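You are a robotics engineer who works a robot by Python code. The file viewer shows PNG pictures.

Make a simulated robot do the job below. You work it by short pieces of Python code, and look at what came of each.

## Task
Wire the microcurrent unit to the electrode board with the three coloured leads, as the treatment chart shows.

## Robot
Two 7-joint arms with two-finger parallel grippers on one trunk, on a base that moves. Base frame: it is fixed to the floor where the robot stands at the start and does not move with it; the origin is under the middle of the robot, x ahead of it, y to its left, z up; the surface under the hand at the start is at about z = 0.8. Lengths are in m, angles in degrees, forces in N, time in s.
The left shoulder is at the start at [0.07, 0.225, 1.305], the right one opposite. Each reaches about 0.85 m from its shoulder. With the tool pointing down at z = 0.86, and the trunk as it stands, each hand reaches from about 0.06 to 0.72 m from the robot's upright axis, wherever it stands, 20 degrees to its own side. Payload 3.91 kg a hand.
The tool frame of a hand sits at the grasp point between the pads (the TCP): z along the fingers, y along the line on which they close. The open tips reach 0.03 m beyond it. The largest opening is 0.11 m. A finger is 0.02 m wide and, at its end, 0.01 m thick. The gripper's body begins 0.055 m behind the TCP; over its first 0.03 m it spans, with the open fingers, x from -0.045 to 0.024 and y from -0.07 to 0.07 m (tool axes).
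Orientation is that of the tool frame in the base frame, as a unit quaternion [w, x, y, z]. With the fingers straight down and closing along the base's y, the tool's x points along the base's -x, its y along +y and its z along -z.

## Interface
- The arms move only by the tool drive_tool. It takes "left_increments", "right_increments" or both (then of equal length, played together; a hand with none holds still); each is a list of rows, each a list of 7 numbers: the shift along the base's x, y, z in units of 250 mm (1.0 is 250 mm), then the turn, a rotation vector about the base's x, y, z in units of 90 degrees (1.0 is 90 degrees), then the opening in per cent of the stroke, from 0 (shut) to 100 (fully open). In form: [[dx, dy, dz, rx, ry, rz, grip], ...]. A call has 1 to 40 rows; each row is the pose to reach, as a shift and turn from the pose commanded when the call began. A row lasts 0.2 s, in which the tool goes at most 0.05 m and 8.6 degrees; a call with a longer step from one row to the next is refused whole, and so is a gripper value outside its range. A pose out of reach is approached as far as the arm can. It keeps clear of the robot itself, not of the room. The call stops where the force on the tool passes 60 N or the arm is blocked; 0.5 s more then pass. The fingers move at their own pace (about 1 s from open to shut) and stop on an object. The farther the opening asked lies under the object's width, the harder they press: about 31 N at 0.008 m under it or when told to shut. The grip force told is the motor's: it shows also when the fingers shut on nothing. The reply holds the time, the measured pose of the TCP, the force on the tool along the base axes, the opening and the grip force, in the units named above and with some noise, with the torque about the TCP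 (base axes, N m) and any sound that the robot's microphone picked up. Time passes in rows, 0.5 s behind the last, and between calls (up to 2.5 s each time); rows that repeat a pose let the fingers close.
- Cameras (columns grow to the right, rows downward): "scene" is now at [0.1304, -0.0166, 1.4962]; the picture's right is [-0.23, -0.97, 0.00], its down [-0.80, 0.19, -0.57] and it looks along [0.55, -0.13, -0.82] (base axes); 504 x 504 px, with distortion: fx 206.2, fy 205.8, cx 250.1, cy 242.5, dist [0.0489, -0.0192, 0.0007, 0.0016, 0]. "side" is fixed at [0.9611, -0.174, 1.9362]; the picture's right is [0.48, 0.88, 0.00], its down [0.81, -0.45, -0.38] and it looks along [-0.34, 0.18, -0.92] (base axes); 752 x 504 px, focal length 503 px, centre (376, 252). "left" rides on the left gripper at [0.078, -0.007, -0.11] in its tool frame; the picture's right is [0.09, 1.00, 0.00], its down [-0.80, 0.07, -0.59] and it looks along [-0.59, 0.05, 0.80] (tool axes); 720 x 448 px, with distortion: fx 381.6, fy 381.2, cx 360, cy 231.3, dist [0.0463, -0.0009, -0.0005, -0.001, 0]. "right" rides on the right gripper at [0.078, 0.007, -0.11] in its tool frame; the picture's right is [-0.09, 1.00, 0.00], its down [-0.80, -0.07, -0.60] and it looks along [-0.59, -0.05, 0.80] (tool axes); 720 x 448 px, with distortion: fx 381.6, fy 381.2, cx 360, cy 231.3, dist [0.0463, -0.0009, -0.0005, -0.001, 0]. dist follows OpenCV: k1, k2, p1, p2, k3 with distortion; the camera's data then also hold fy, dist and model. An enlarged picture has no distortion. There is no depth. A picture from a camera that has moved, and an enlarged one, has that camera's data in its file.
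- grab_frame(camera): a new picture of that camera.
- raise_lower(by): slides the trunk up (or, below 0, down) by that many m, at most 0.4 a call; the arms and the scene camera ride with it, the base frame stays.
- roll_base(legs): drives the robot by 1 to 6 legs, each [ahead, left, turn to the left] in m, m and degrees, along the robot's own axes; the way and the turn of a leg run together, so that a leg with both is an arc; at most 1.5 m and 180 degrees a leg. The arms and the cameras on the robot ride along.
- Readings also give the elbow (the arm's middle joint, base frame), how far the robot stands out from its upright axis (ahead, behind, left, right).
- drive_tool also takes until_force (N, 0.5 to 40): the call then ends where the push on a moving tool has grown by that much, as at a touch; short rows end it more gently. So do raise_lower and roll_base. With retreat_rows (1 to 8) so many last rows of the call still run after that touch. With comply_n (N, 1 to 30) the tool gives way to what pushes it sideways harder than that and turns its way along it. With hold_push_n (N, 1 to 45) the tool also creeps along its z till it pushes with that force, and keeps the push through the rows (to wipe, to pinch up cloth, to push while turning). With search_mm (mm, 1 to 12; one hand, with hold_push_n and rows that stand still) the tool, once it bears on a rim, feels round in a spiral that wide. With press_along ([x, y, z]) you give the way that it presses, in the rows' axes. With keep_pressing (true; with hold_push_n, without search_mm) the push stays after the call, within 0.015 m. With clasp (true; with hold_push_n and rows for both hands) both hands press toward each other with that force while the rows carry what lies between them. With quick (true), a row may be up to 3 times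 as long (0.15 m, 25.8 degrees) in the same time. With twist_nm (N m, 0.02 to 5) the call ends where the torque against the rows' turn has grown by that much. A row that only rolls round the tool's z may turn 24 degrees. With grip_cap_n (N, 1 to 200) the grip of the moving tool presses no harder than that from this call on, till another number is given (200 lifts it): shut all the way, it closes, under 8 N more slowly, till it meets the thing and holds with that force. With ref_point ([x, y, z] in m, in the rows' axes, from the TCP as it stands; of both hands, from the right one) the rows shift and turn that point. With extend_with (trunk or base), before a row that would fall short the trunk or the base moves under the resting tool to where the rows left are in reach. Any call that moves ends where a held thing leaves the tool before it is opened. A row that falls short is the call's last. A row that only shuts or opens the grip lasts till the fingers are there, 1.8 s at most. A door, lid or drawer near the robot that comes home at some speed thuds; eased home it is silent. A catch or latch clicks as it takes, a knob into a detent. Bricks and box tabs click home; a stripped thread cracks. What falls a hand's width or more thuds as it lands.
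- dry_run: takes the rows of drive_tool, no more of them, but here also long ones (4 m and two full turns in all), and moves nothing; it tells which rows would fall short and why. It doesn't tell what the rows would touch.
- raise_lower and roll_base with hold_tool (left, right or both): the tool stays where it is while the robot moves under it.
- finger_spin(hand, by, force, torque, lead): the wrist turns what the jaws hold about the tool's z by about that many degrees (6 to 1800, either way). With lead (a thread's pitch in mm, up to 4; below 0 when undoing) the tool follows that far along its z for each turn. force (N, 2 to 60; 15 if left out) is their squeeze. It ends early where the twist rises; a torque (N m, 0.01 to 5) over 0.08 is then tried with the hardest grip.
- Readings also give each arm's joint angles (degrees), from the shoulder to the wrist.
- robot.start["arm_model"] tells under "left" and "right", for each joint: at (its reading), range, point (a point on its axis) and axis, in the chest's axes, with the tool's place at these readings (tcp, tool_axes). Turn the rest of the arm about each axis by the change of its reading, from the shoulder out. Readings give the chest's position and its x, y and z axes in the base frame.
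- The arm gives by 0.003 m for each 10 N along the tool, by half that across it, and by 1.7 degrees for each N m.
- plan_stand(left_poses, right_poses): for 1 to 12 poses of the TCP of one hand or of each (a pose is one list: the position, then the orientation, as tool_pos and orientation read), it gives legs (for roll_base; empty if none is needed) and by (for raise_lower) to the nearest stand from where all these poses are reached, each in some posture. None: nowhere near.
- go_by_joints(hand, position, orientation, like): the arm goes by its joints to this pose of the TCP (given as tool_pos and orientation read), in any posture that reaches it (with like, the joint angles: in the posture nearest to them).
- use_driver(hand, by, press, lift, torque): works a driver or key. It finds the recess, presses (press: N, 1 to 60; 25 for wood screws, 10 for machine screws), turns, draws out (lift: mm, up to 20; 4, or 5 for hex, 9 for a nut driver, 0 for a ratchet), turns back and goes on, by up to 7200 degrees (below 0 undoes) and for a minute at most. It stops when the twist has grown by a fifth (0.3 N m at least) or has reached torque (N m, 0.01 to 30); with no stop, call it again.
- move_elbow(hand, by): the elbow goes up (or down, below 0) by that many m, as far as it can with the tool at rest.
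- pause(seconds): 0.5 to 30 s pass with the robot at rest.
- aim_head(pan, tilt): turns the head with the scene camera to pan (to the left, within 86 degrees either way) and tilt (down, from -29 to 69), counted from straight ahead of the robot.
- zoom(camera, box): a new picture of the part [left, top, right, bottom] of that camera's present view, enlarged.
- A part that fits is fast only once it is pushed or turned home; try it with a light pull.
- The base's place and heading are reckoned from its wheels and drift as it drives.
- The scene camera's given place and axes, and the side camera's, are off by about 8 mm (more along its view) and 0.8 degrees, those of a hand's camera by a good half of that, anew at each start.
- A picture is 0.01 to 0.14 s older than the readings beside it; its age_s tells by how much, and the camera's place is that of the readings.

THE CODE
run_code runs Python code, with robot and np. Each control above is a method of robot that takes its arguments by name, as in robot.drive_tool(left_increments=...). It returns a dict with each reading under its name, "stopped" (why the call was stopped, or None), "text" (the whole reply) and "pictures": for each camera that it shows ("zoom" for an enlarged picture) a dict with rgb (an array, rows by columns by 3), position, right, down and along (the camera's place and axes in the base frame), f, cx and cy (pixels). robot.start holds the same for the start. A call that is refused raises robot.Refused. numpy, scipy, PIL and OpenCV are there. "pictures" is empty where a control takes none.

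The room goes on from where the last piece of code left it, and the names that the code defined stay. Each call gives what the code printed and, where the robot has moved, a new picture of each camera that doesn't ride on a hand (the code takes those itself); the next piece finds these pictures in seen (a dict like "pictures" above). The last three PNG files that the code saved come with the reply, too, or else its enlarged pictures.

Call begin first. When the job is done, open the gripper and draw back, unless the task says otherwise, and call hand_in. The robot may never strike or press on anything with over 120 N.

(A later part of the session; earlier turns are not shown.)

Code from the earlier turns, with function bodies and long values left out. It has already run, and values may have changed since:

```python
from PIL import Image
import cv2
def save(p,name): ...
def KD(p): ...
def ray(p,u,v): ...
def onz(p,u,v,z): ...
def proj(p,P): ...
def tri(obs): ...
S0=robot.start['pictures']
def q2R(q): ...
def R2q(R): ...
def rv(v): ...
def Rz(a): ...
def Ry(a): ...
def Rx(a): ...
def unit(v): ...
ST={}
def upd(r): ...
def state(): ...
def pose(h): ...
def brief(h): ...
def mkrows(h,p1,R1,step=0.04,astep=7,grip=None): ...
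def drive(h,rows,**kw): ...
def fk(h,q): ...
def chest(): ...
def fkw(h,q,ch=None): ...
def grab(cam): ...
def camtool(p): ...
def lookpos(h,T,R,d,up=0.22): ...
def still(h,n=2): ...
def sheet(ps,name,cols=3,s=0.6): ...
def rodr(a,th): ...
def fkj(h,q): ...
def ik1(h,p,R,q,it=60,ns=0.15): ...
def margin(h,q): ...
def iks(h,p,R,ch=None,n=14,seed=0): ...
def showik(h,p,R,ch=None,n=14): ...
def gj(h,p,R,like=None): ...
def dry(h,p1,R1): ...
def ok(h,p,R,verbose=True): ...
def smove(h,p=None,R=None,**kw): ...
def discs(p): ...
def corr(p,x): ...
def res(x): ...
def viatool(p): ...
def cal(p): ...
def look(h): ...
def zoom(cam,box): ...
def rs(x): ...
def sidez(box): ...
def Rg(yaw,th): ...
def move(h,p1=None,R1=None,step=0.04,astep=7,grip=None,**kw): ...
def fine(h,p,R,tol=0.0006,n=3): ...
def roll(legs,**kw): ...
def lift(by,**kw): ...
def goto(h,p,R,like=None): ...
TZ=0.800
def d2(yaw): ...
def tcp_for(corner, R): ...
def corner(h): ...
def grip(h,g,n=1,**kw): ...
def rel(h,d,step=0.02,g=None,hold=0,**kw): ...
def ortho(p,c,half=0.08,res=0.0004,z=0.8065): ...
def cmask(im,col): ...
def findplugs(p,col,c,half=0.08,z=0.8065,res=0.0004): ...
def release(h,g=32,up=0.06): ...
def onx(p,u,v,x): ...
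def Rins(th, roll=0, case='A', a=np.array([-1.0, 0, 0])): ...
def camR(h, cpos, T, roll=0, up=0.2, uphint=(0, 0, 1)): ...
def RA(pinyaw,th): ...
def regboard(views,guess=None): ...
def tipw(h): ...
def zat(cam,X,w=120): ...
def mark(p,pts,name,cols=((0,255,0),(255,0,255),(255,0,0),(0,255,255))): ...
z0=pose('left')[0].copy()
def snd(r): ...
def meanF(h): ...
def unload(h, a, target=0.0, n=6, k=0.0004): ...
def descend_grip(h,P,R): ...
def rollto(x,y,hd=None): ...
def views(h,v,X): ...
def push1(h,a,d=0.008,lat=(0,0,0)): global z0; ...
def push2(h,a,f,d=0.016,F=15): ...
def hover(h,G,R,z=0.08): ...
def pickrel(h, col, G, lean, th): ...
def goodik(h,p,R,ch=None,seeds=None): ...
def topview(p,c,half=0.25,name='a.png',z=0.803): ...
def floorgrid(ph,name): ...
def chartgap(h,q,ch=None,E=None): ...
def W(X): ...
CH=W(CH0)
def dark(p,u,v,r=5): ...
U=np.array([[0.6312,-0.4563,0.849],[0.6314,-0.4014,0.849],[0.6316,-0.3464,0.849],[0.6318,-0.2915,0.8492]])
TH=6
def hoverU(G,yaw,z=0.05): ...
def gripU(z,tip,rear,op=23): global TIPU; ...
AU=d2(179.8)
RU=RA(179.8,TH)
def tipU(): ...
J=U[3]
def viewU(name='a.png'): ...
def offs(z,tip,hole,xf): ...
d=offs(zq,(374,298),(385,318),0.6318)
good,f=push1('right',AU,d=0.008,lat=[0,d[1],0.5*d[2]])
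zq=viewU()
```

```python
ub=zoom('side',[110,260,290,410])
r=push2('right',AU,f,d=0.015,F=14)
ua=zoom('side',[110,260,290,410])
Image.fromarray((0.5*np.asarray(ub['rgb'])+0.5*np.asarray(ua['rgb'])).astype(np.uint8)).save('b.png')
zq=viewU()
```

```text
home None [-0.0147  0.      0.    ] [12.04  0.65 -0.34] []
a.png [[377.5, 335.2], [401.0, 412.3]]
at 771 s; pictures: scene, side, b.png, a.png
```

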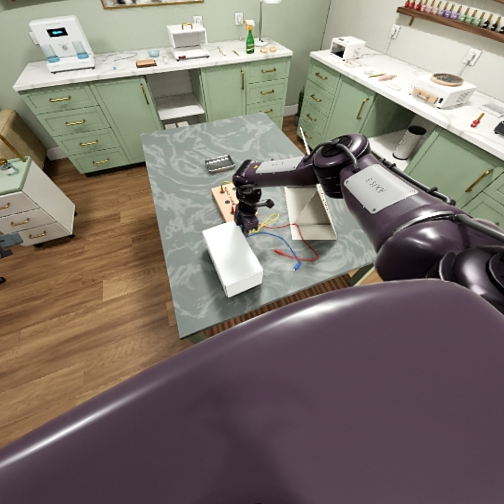

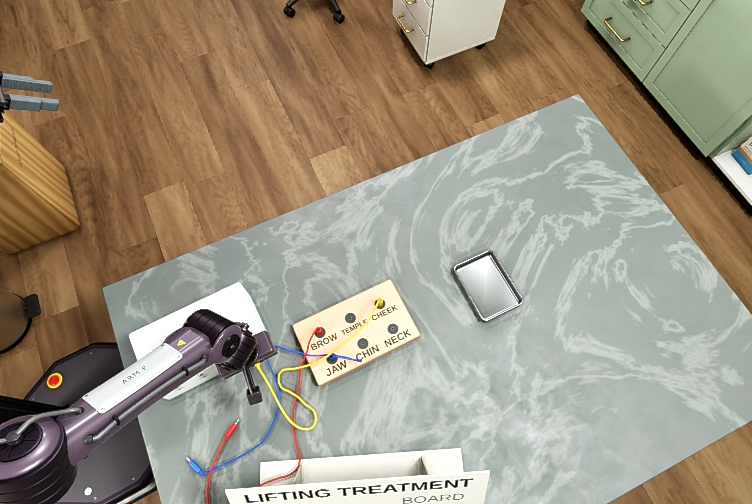

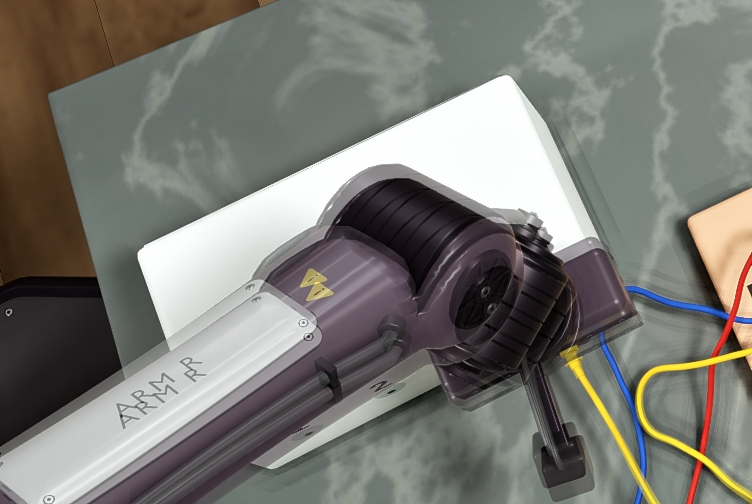

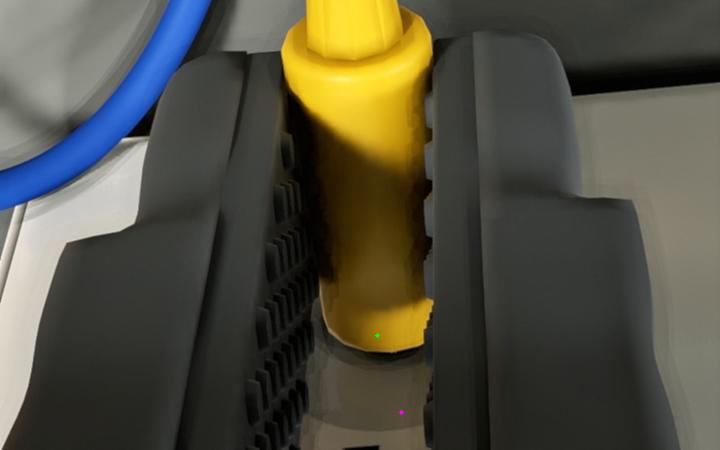

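```python
r=rel('right',AU*0.007,step=0.0007,until_force=10,hold=2); f=meanF('right'); print(r['stopped'],pose('right')[0]-z0,f,snd(r))
ua=zoom('side',[110,260,290,410])
Image.fromarray((0.5*np.asarray(ub['rgb'])+0.5*np.asarray(ua['rgb'])).astype(np.uint8)).save('b.png')
zq=viewU()
```

```text
None [-0.0183 -0.0003 -0.0004] [17.41 -0.51  2.22] ['heard: snap']
a.png [[378.9, 336.1], [410.5, 440.9]]
at 775 s; pictures: scene, side, b.png, a.png
```

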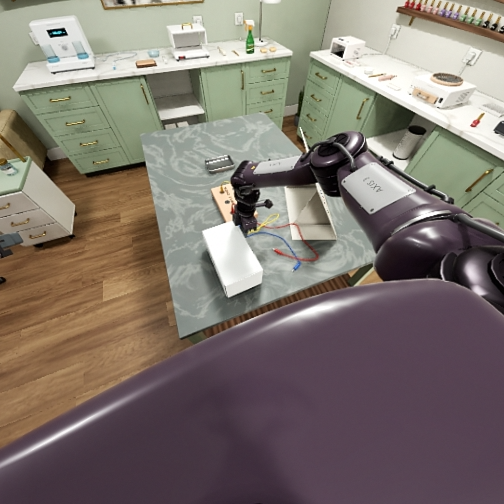

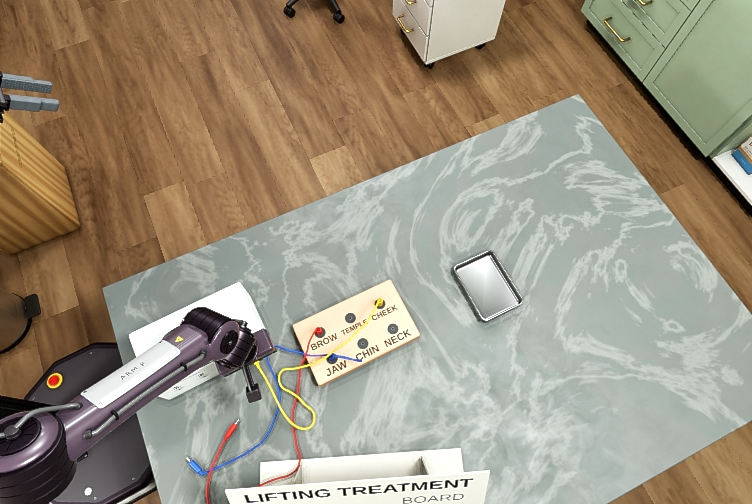

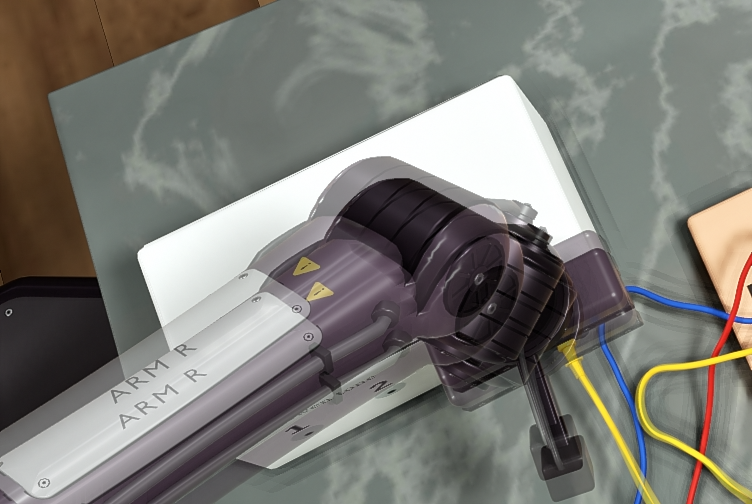

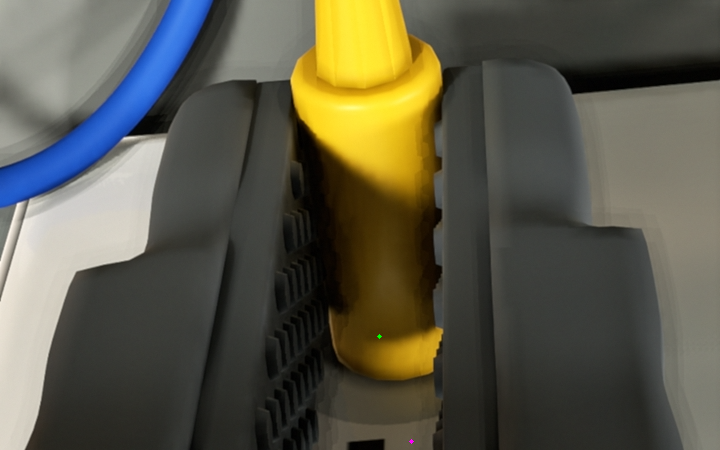

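```python
unload('right',AU,0); unload('right',AU,-2.5); unload('right',AU,0.3)
grip('right',24); rel('right',[0.004,0,0.07],step=0.01)
smove('right',[0.72,-0.36,0.95],RU,step=0.02)
save(zat('right',U[3]+[0.01,0,0],w=240),'c.png')
G=np.array([0.752,-0.402,0.8])
P,R=hoverU(G,123)
p1=look('right'); save(p1,'a.png'); print(findplugs(p1,'red',G))
zq=zat('right',[G[0],G[1],0.8065],w=200); save(zq,'b.png')
```

```text
push -0.27 [ 0.6493 -0.2932  0.8735]
push -2.57 [ 0.6494 -0.2932  0.8735]
push 0.49 [ 0.6493 -0.2931  0.8736]
[79.3, 57.6, -113.8, 87.9, -50.6, -4.4, 87.8] gap 0.12
[{'c': array([ 0.753 , -0.4013,  0.8065]), 'front': array([ 0.7442, -0.3862,  0.8065]), 'yaw': 120.21892365466802, 'L': 0.03601968555620043, 'W': 0.012879766327572865}]
at 798 s; pictures: scene, side, c.png, a.png, b.png
```

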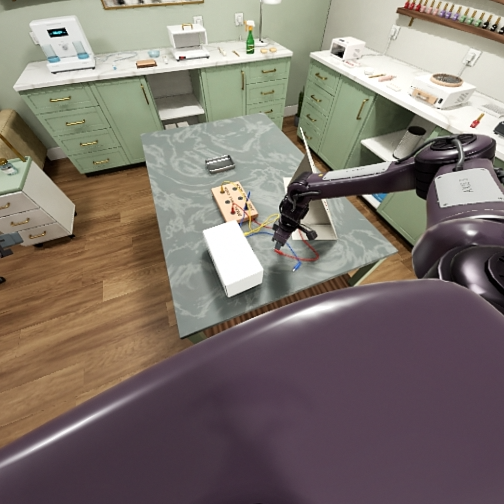

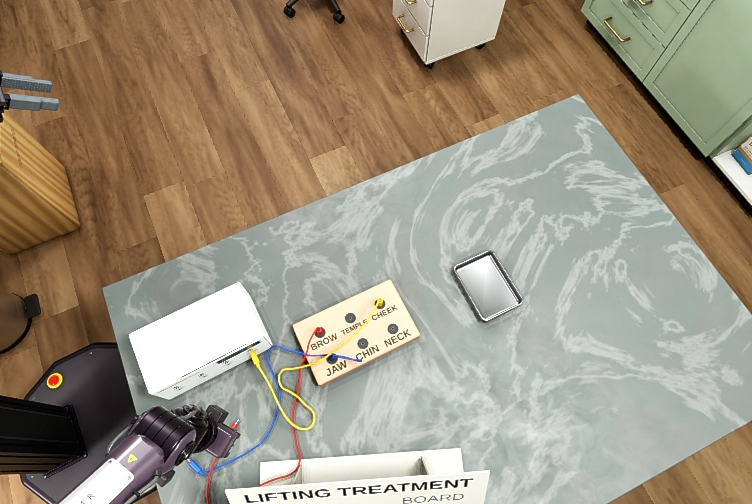

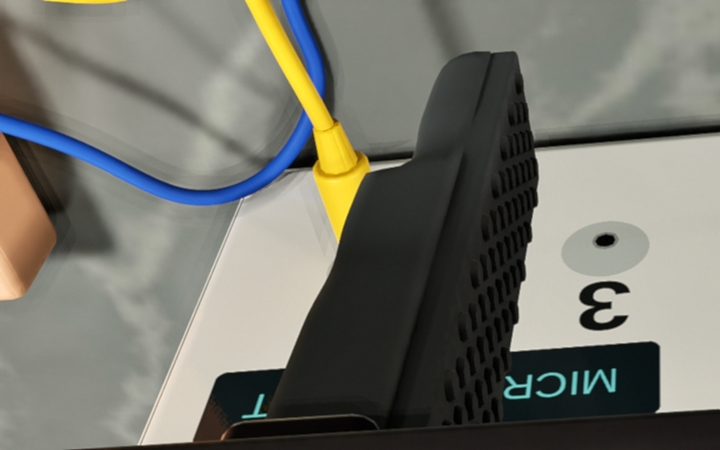

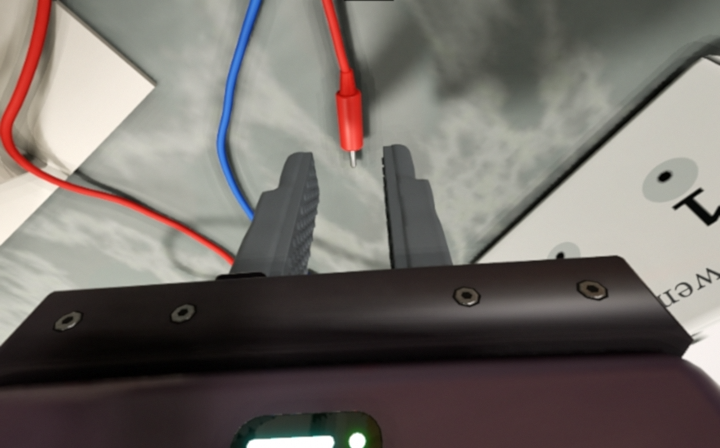

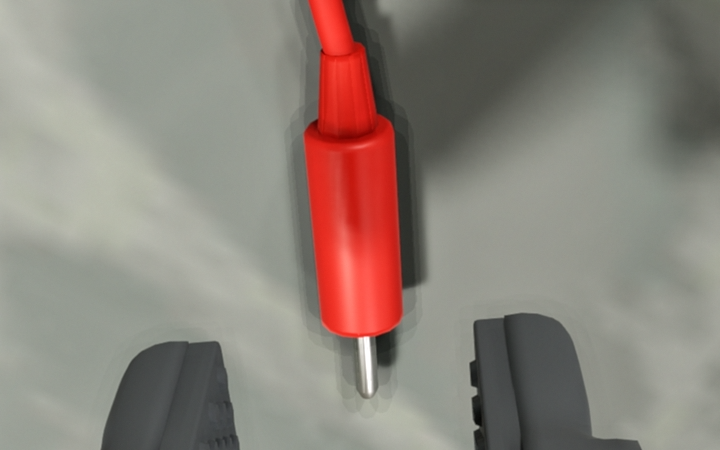

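```python
gripU(zq,(367,396),(349,127))
rel('right',[0,0,0.045],step=0.01)
J=U[2]
smove('right',J-AU*0.055+[0,-0.015,0]-RU@TIPU,RU,step=0.008,astep=4); print('gap',chartgap('right',ST['right_joint angles'],E=CH))
smove('right',J-AU*0.04-RU@TIPU,RU,step=0.008)
smove('right',J-AU*0.010-RU@TIPU,RU,step=0.004,until_force=4); brief('right')
save(look('right'),'b.png')
zq=viewU()
```

```text
tip [ 0.7387 -0.3773  0.8065] yaw 120.37058357839652 len 0.042141351963883966
touch True [ 0.7597 -0.413   0.7995]
grip 0.0104 31.2
[-0.0308 -0.0003  0.029 ]
gap 0.14080204215629916
right pos [0.6762, -0.3472, 0.8748] q [0.0, 0.999, -0.002, -0.051] F [0.3, 0.5, 0.2] w 0.0104 gf 30.7 j [83.5, 37.2, -120.6, 72.1, -51.6, 9.6, 39.8] stop None
a.png [[373.0, 316.1], [370.0, 232.5]]
at 813 s; pictures: scene, side, b.png, a.png
```

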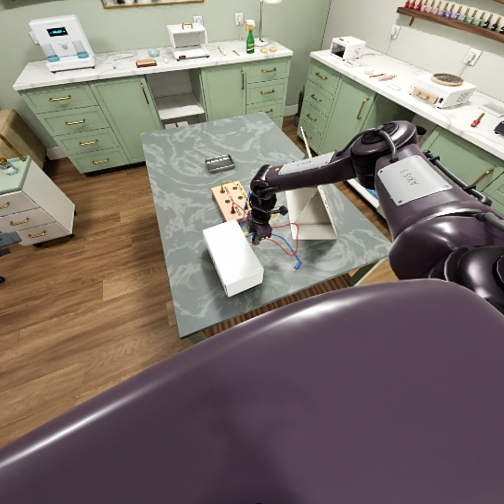

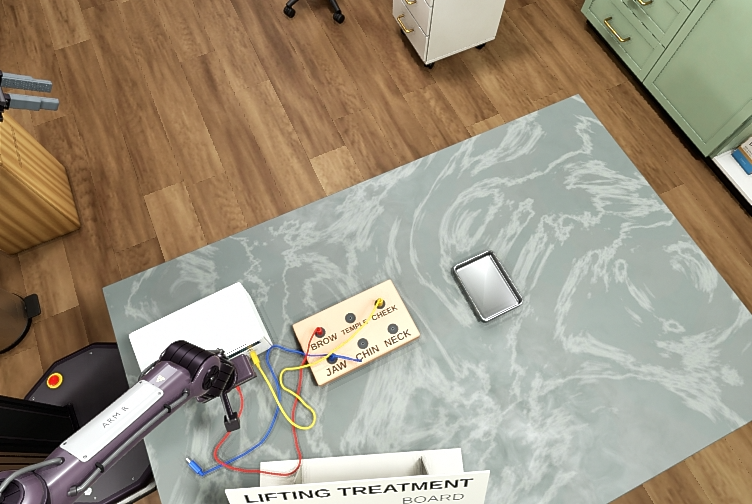

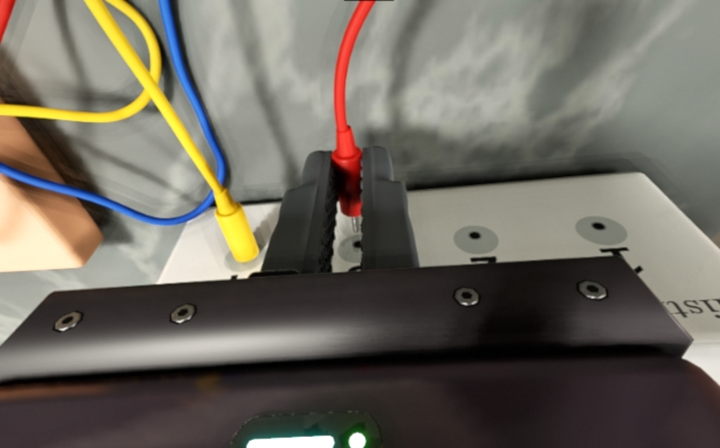

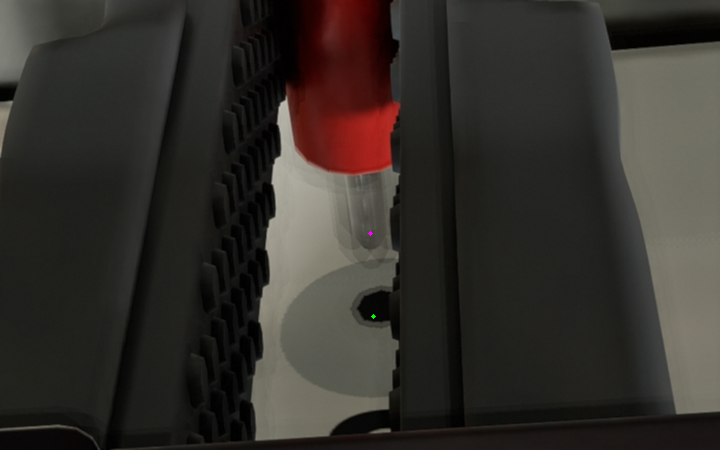

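```python
d=offs(zq,(371,244),(377,306),0.6316)
rel('right',[d[0]+0.003,d[1],0.5*d[2]],step=0.003,hold=2,until_force=3); print(ST['stopped'],pose('right')[0])
zq=viewU()
```

```text
tip [ 0.6414 -0.3472  0.8489] hole [ 0.6316 -0.3468  0.8476] d [-0.0098  0.0004 -0.0013]
None [ 0.67   -0.3475  0.8761]
a.png [[375.5, 319.0], [379.7, 294.9]]
at 815 s; pictures: scene, side, a.png
```

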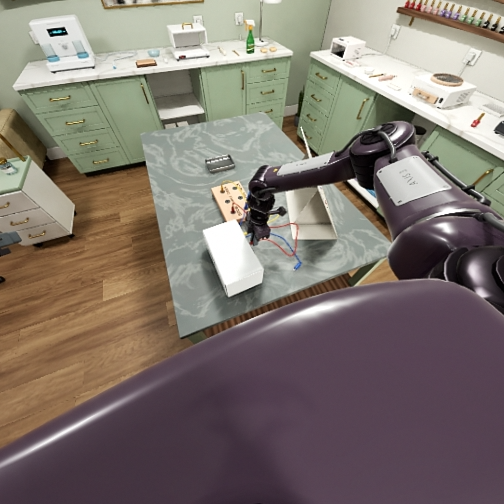

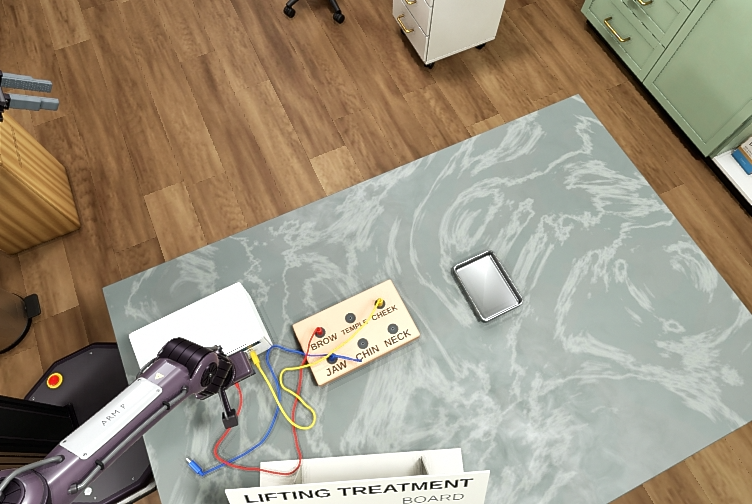

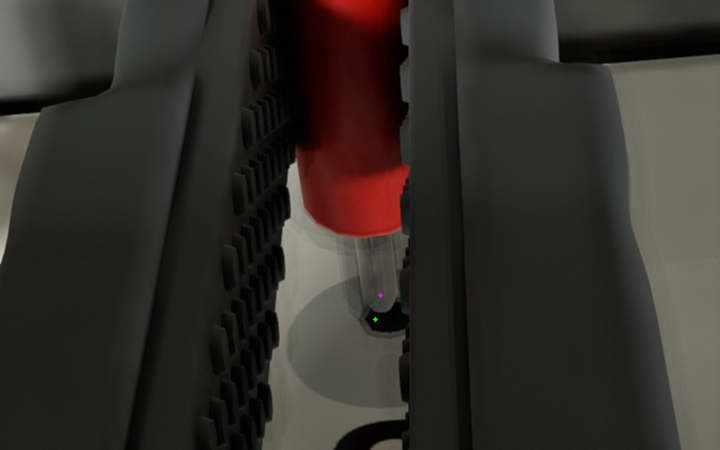

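```python
d=offs(zq,(381,306),(387,316),0.6316)
good,f=push1('right',AU,d=0.007,lat=[0,-0.0003,-0.0009])
zq=viewU()
```

```text
tip [ 0.6348 -0.3473  0.8506] hole [ 0.6316 -0.3476  0.8487] d [-0.0032 -0.0003 -0.0019]
start None [-0.0041 -0.0012 -0.0001] [ 0.32  0.16 -1.29] []
a.png [[374.8, 324.0], [393.9, 333.3]]
at 819 s; pictures: scene, side, a.png
```

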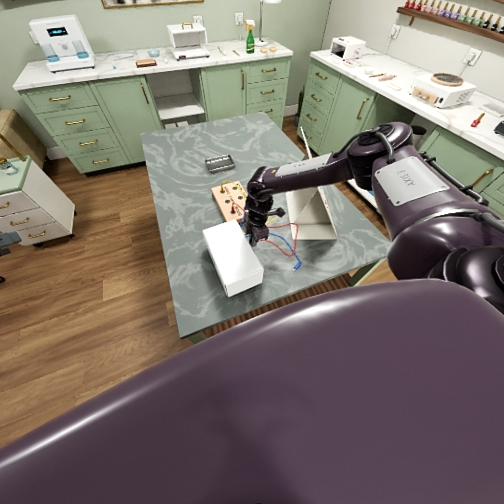

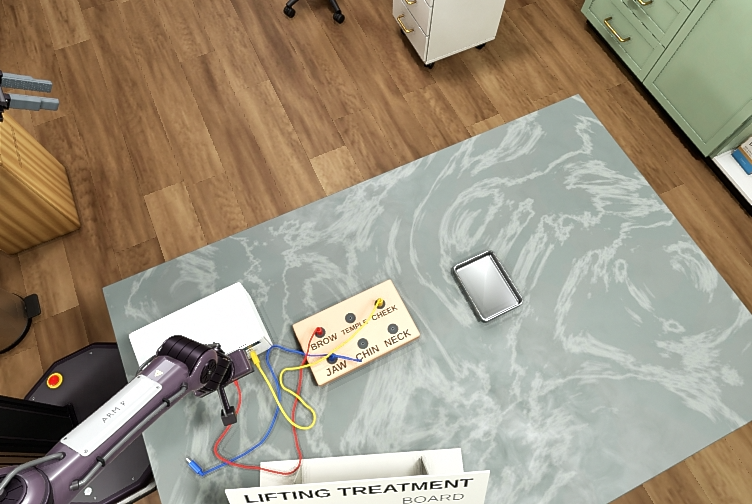

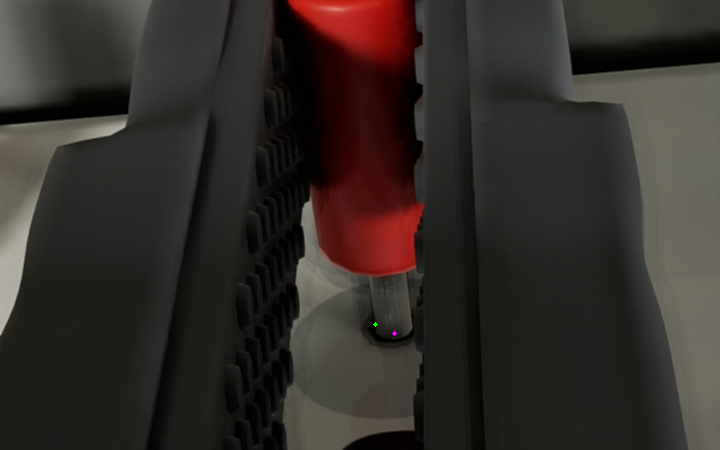

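```python
r=push2('right',AU,f,d=0.016,F=14)
for i in range(3):
    if snd(r) or meanF('right')@-AU>20: break
    r=rel('right',AU*0.003,step=0.0006,until_force=8,hold=2); f=meanF('right'); print(r['stopped'],pose('right')[0]-z0,f,snd(r))
zq=viewU()
```

```text
home None [-0.0161 -0.0005 -0.0001] [ 9.75 -0.39  3.38] ['heard: snap']
a.png [[377.8, 335.5], [403.5, 439.0]]
at 824 s; pictures: scene, side, a.png
```

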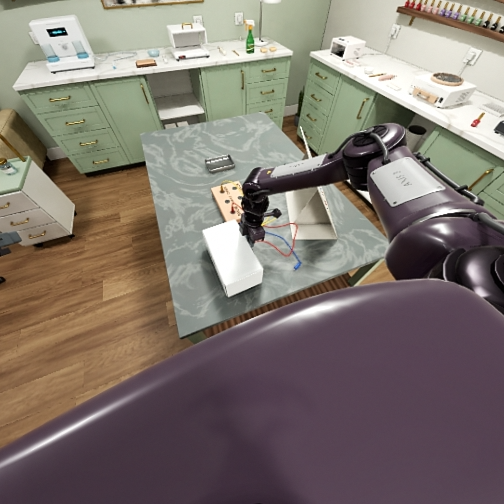

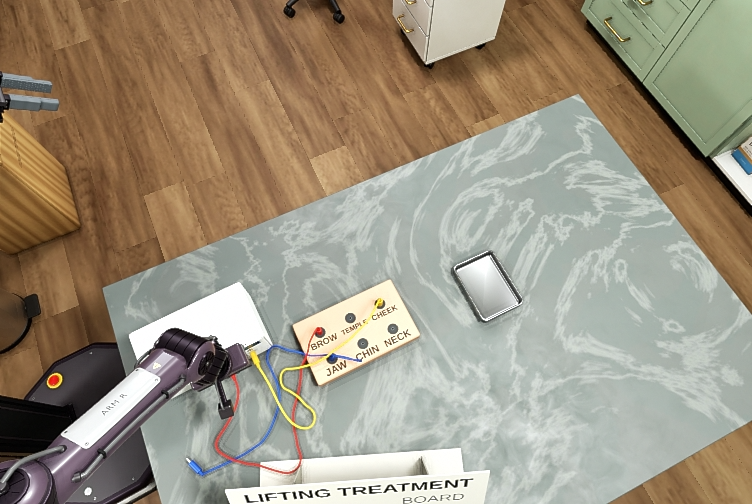

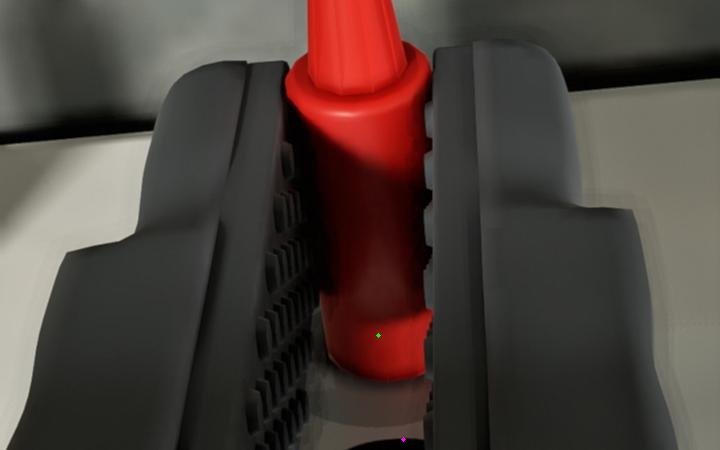

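```python
unload('right',AU,0); unload('right',AU,-2.5); unload('right',AU,0.3)
grip('right',24); rel('right',[0.004,0,0.07],step=0.01)
smove('right',[0.71,-0.47,0.935],RU,step=0.02)
z=sidez([150,420,270,500]); pl=findplugs(z,'blue',[0.785,-0.51]); print(pl)
G=W([*pl[0]['c'][:2],0.8])+[0.002,0.002,0]; yaw=pl[0]['yaw']; print(G)
smove('right',[0.73,-0.505,0.90],RA(yaw,TH),step=0.015)
P,R=hoverU(G,yaw,z=0.045)
p1=look('right'); save(p1,'a.png'); print(findplugs(p1,'blue',G))
zq=zat('right',[G[0],G[1],0.8065],w=200); save(zq,'b.png')
```

```text
push -0.57 [ 0.6515 -0.3477  0.8739]
push -2.25 [ 0.6515 -0.3477  0.8738]
push -0.21 [ 0.6515 -0.3477  0.8738]
[{'c': array([ 0.7897, -0.5096,  0.8065]), 'front': array([ 0.775 , -0.5157,  0.8065]), 'yaw': -157.50004489728087, 'L': 0.03261473363913643, 'W': 0.012494973511874034}]
[ 0.7852 -0.4948  0.8   ]
[88.2, 69.0, -126.3, 99.0, -51.6, -0.3, 7.1] gap 0.13
[{'c': array([ 0.7865, -0.4932,  0.8065]), 'front': array([ 0.7706, -0.4999,  0.8065]), 'yaw': -157.16434768286445, 'L': 0.03550720871715628, 'W': 0.012534632202054558}]
at 842 s; pictures: scene, side, a.png, b.png
```

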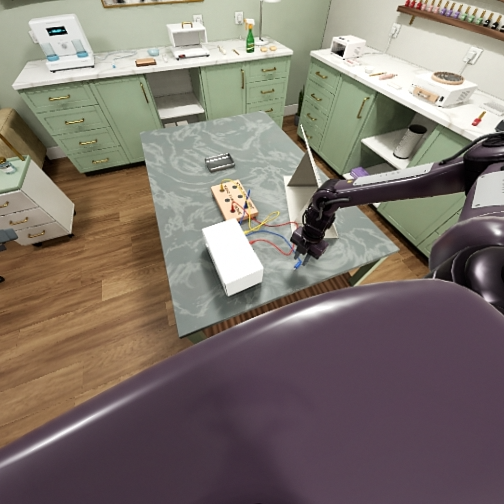

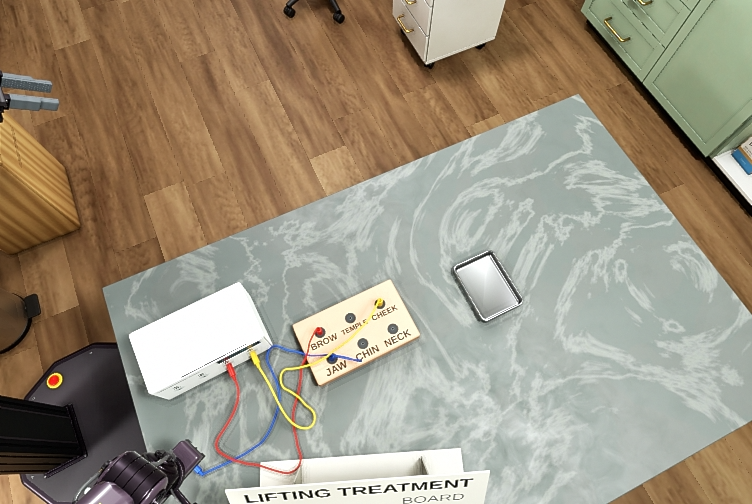

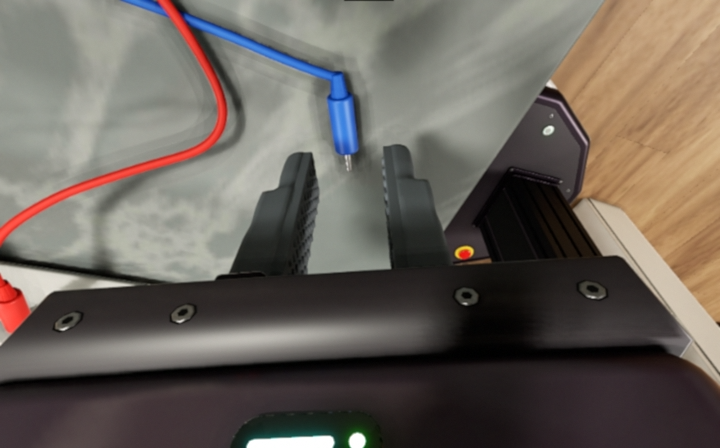

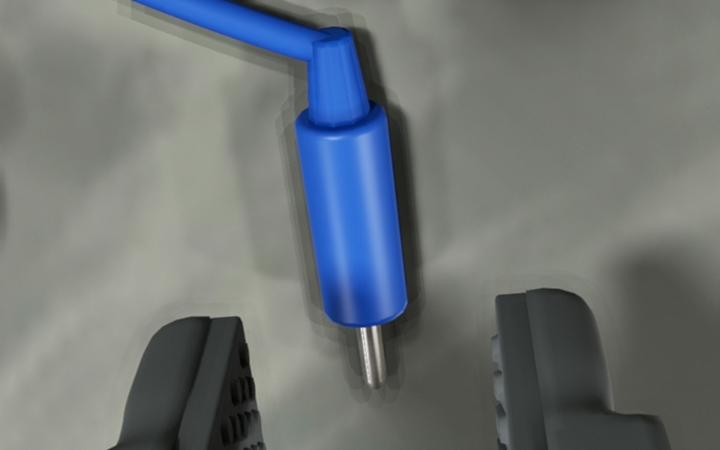

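```python
gripU(zq,(375,385),(341,114))
rel('right',[0,0,0.045],step=0.01)
J=U[0]
smove('right',J-AU*0.055+[0,-0.01,0]-RU@TIPU,RU,step=0.008,astep=4); print('gap',chartgap('right',ST['right_joint angles'],E=CH))
smove('right',J-AU*0.04-RU@TIPU,RU,step=0.008)
smove('right',J-AU*0.010-RU@TIPU,RU,step=0.004,until_force=4); brief('right')
save(look('right'),'b.png')
zq=viewU()
```

```text
tip [ 0.7608 -0.5039  0.8065] yaw -157.90741173111184 len 0.041917530735840626
touch True [ 0.7991 -0.4893  0.801 ]
grip 0.0106 31.0
[-0.0305 -0.002   0.029 ]
gap 0.15862954099799825
right pos [0.6735, -0.459, 0.8748] q [0.004, 0.999, 0.001, -0.053] F [0.5, 0.0, -0.5] w 0.0106 gf 30.9 j [77.9, 54.1, -112.7, 97.9, -54.6, -6.7, 42.5] stop None
a.png [[376.7, 317.7], [398.5, 249.2]]
at 856 s; pictures: scene, side, b.png, a.png
```

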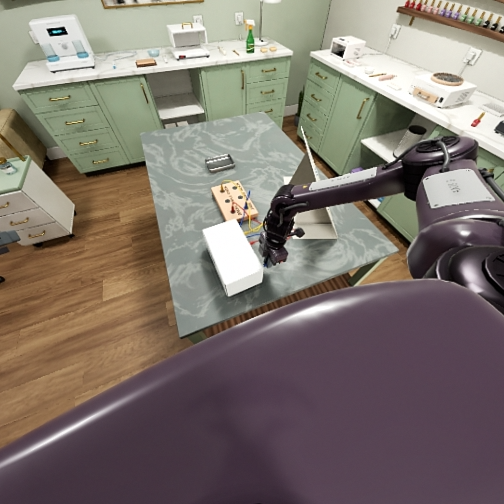

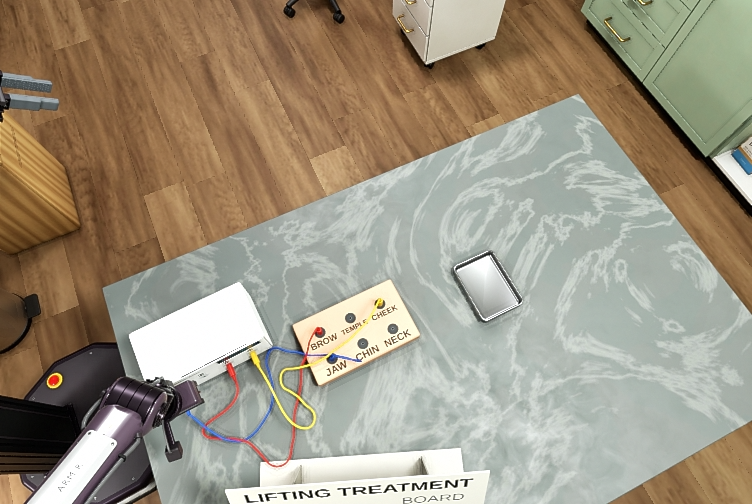

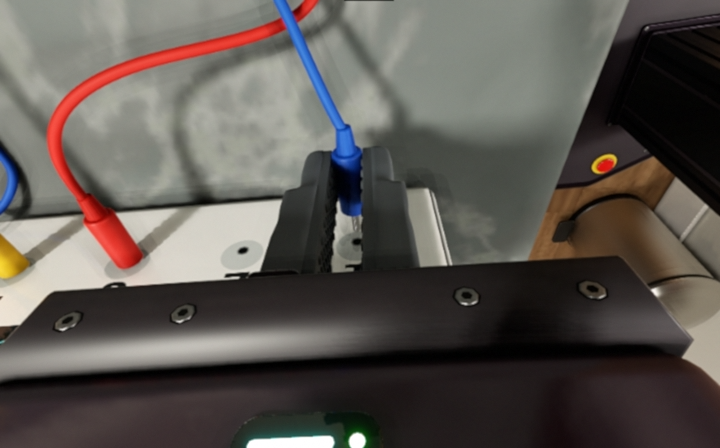

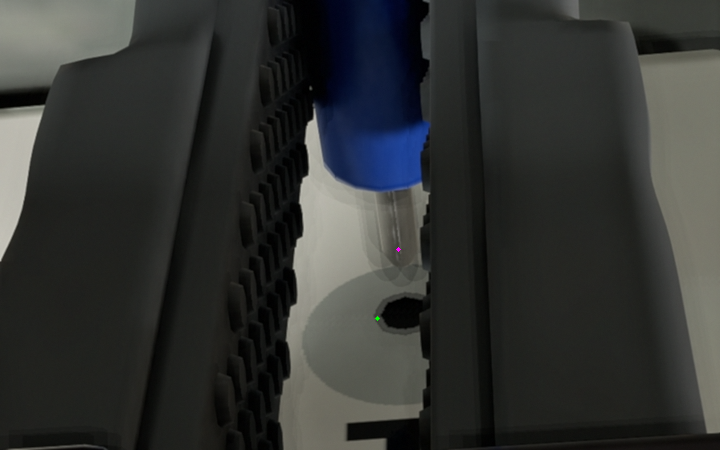

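```python
d=offs(zq,(400,260),(404,313),0.6312)
rel('right',[d[0]+0.003,d[1],0.5*d[2]],step=0.003,hold=2,until_force=3); print(ST['stopped'],pose('right')[0])
zq=viewU()
```

```text
tip [ 0.6389 -0.4594  0.8491] hole [ 0.6312 -0.4591  0.8486] d [-0.0077  0.0003 -0.0004]
None [ 0.6697 -0.4561  0.8734]
a.png [[372.9, 320.7], [369.7, 273.1]]
at 858 s; pictures: scene, side, a.png
```

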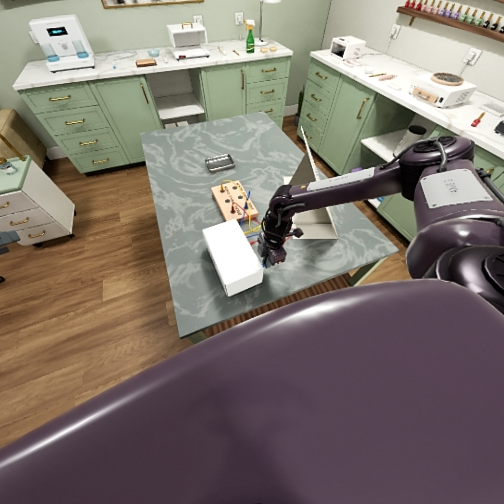

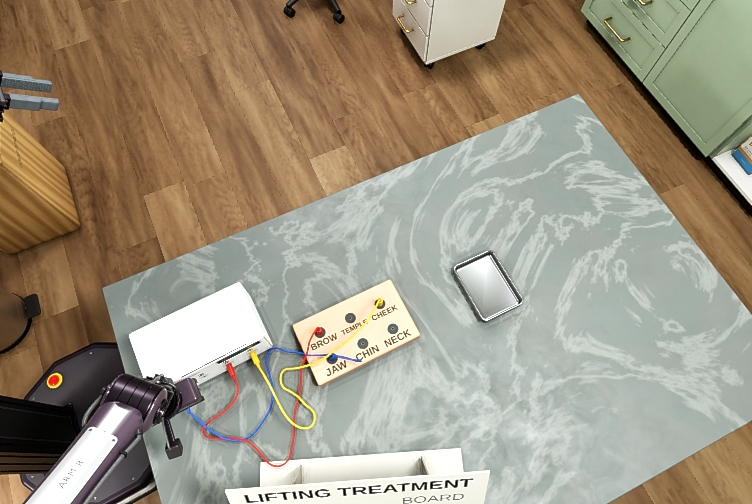

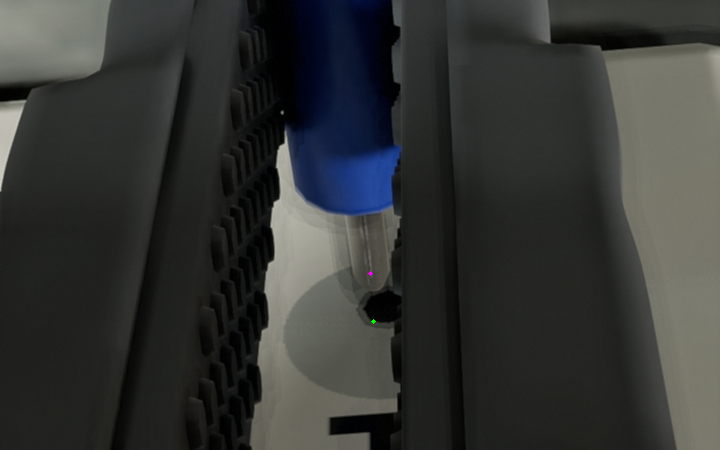

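```python
d=offs(zq,(371,284),(383,307),0.6312)
good,f=push1('right',AU,d=0.008,lat=[0,d[1],-0.0004])
zq=viewU()
```

```text
tip [ 0.6349 -0.4565  0.8477] hole [ 0.6312 -0.4573  0.8472] d [-0.0037 -0.0008 -0.0005]
start None [-0.0071 -0.0005 -0.0022] [ 2.65  1.16 -0.59] []
a.png [[375.1, 324.6], [398.5, 330.8]]
at 862 s; pictures: scene, side, a.png
```

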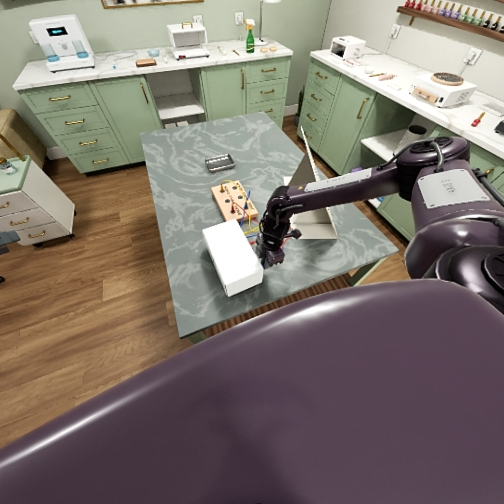

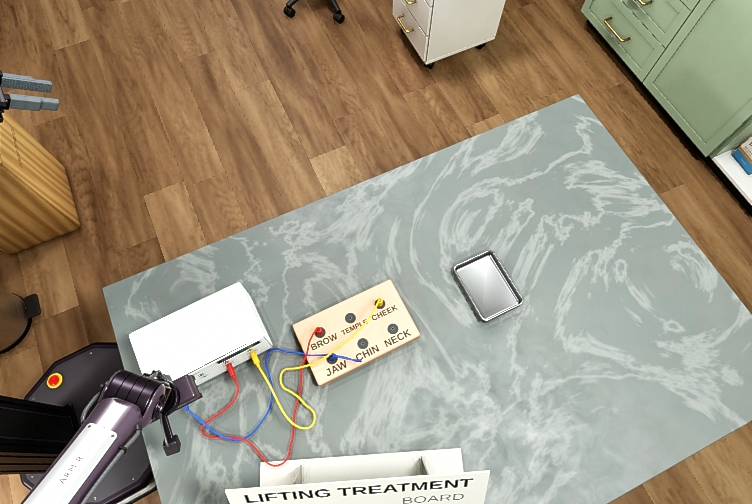

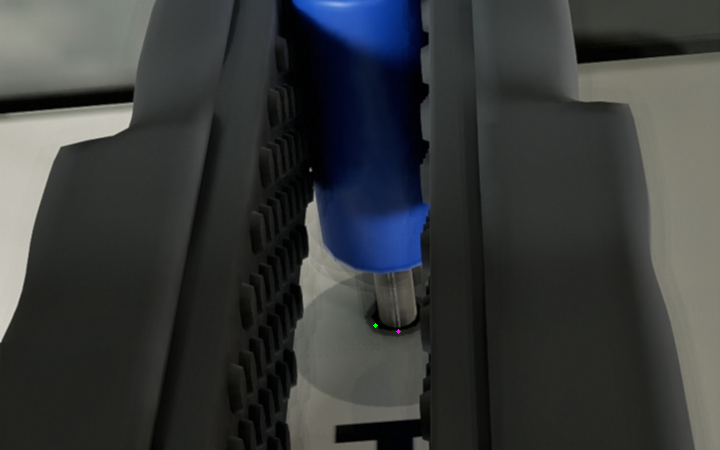

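```python
r=push2('right',AU,f,d=0.016,F=14)
for i in range(3):
    if snd(r) or meanF('right')@-AU>20: break
    r=rel('right',AU*0.003,step=0.0006,until_force=8,hold=2); f=meanF('right'); print(r['stopped'],pose('right')[0]-z0,f,snd(r))
if snd(r): unload('right',AU,0); unload('right',AU,-2.5); unload('right',AU,0.3)
zq=viewU()
```

```text
home None [-0.0174 -0.0002 -0.0016] [10.68  0.26  1.81] ['heard: snap']
push 0.44 [ 0.652  -0.4577  0.8737]
push -2.49 [ 0.6521 -0.4576  0.8736]
push 0.04 [ 0.652  -0.4576  0.8737]
a.png [[377.6, 330.2], [408.1, 422.0]]
at 877 s; pictures: scene, side, a.png
```

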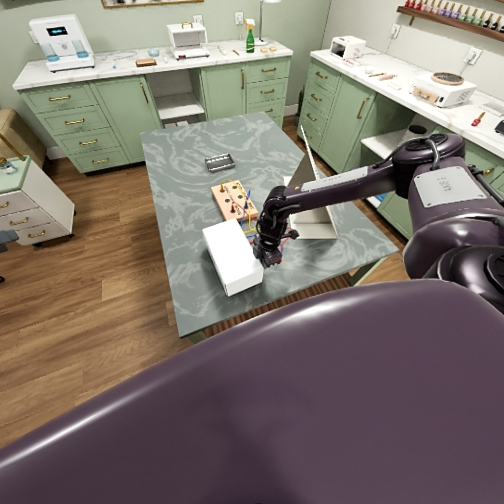

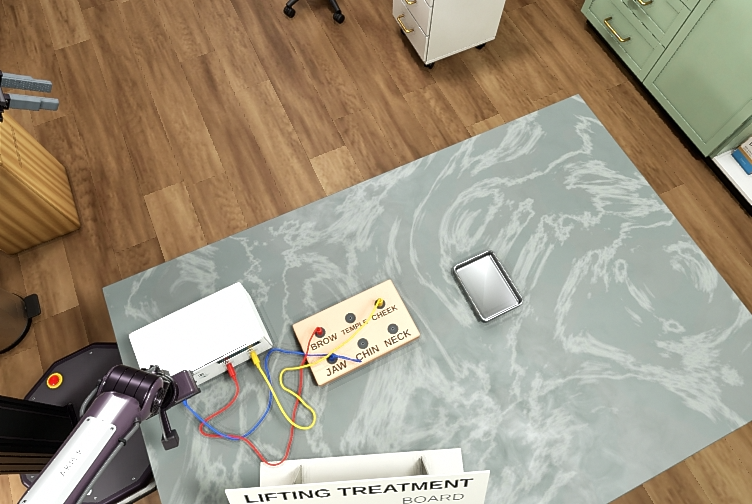

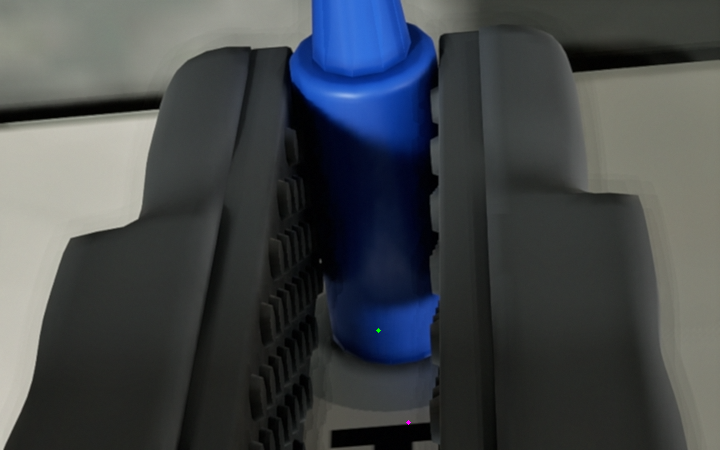

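```python
grip('right',26); rel('right',[0.004,0,0.10],step=0.012)
grip('right',100)
smove('right',[0.71,-0.385,0.99],RU,step=0.02)
za=zat('right',[0.64,-0.373,0.85],w=300); save(za,'a.png')
smove('right',[0.67,-0.48,1.10],RU); smove('right',[0.67,-0.50,1.20],RA(180,-10))
smove('right',[0.68,-0.44,1.27],Rg(80,45)); grip('left',100); brief('right'); brief('left')
robot.pause(seconds=3)
save(zoom('scene',[190,160,350,320]),'b.png')
zf=zoom('side',[130,265,440,480]); save(zf,'c.png')
```

```text
right pos [0.6803, -0.4368, 1.2717] q [-0.245, 0.707, 0.595, 0.295] F [0.4, -1.3, 0.9] w 0.1098 gf 0.0 j [155.7, 62.8, -127.1, 141.4, -79.1, -10.1, -6.7] stop None
left pos [0.143, -0.4108, 1.2291] q [-0.299, 0.633, 0.651, 0.294] F [0.6, 0.3, 0.4] w 0.1097 gf 0.1 j [130.7, 81.2, -115.4, 137.3, -66.1, -25.7, -38.7] stop None
at 895 s; pictures: scene, side, a.png, b.png, c.png
```

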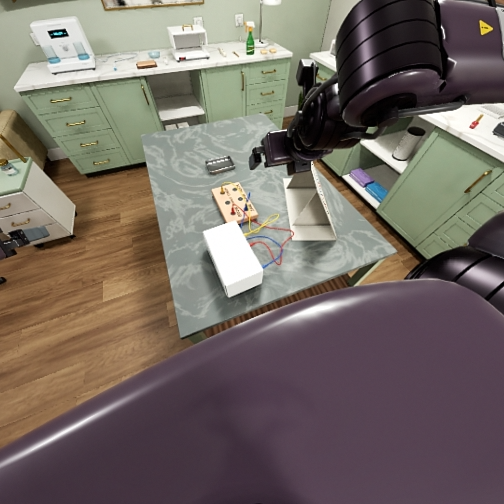

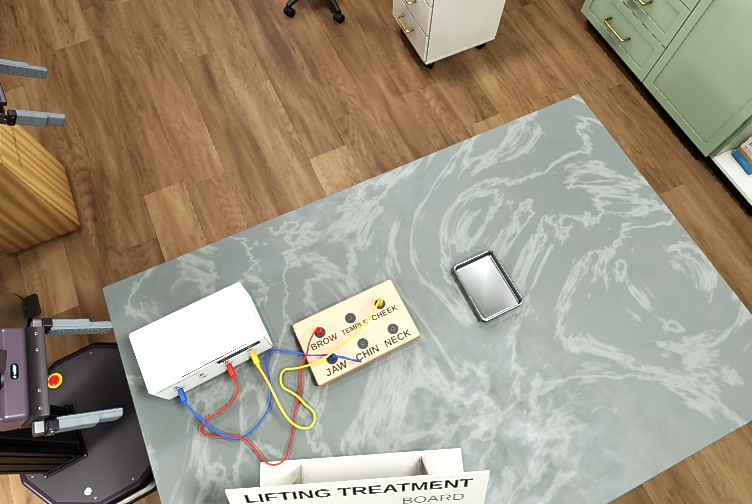

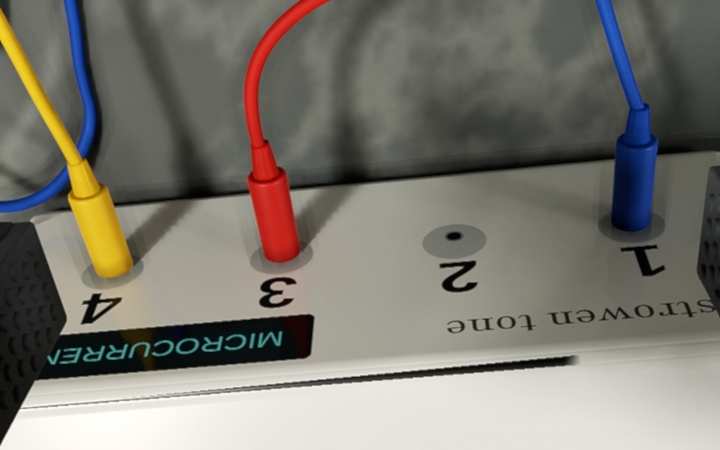

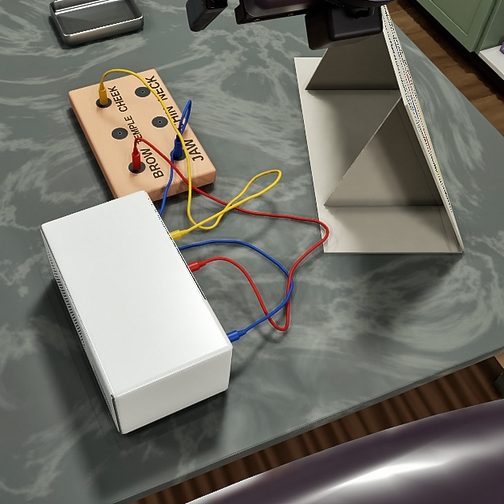

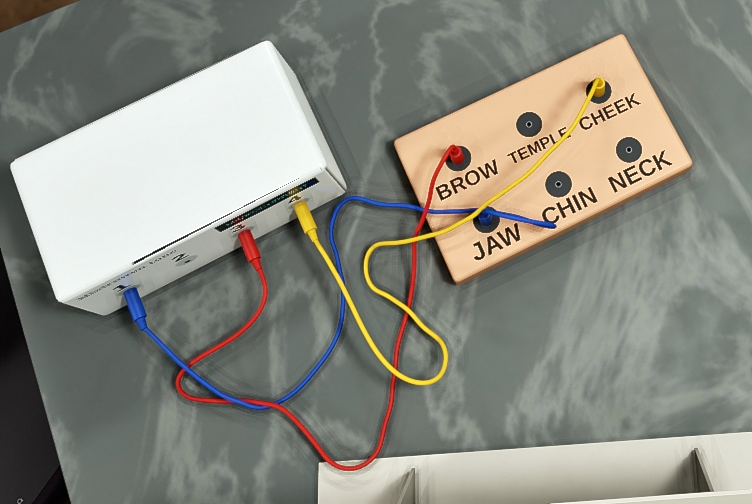

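```python
save(zoom('scene',[200,172,270,242]),'a.png')
now=grab('side')
a=np.asarray(S0['side']['rgb']).astype(float); b=np.asarray(now['rgb']).astype(float)
Image.fromarray(cv2.resize((0.5*a+0.5*b).astype(np.uint8)[220:504,90:620],None,fx=2,fy=2,interpolation=cv2.INTER_CUBIC)).save('b.png')
```

```text
at 895 s; pictures: a.png, b.png
```

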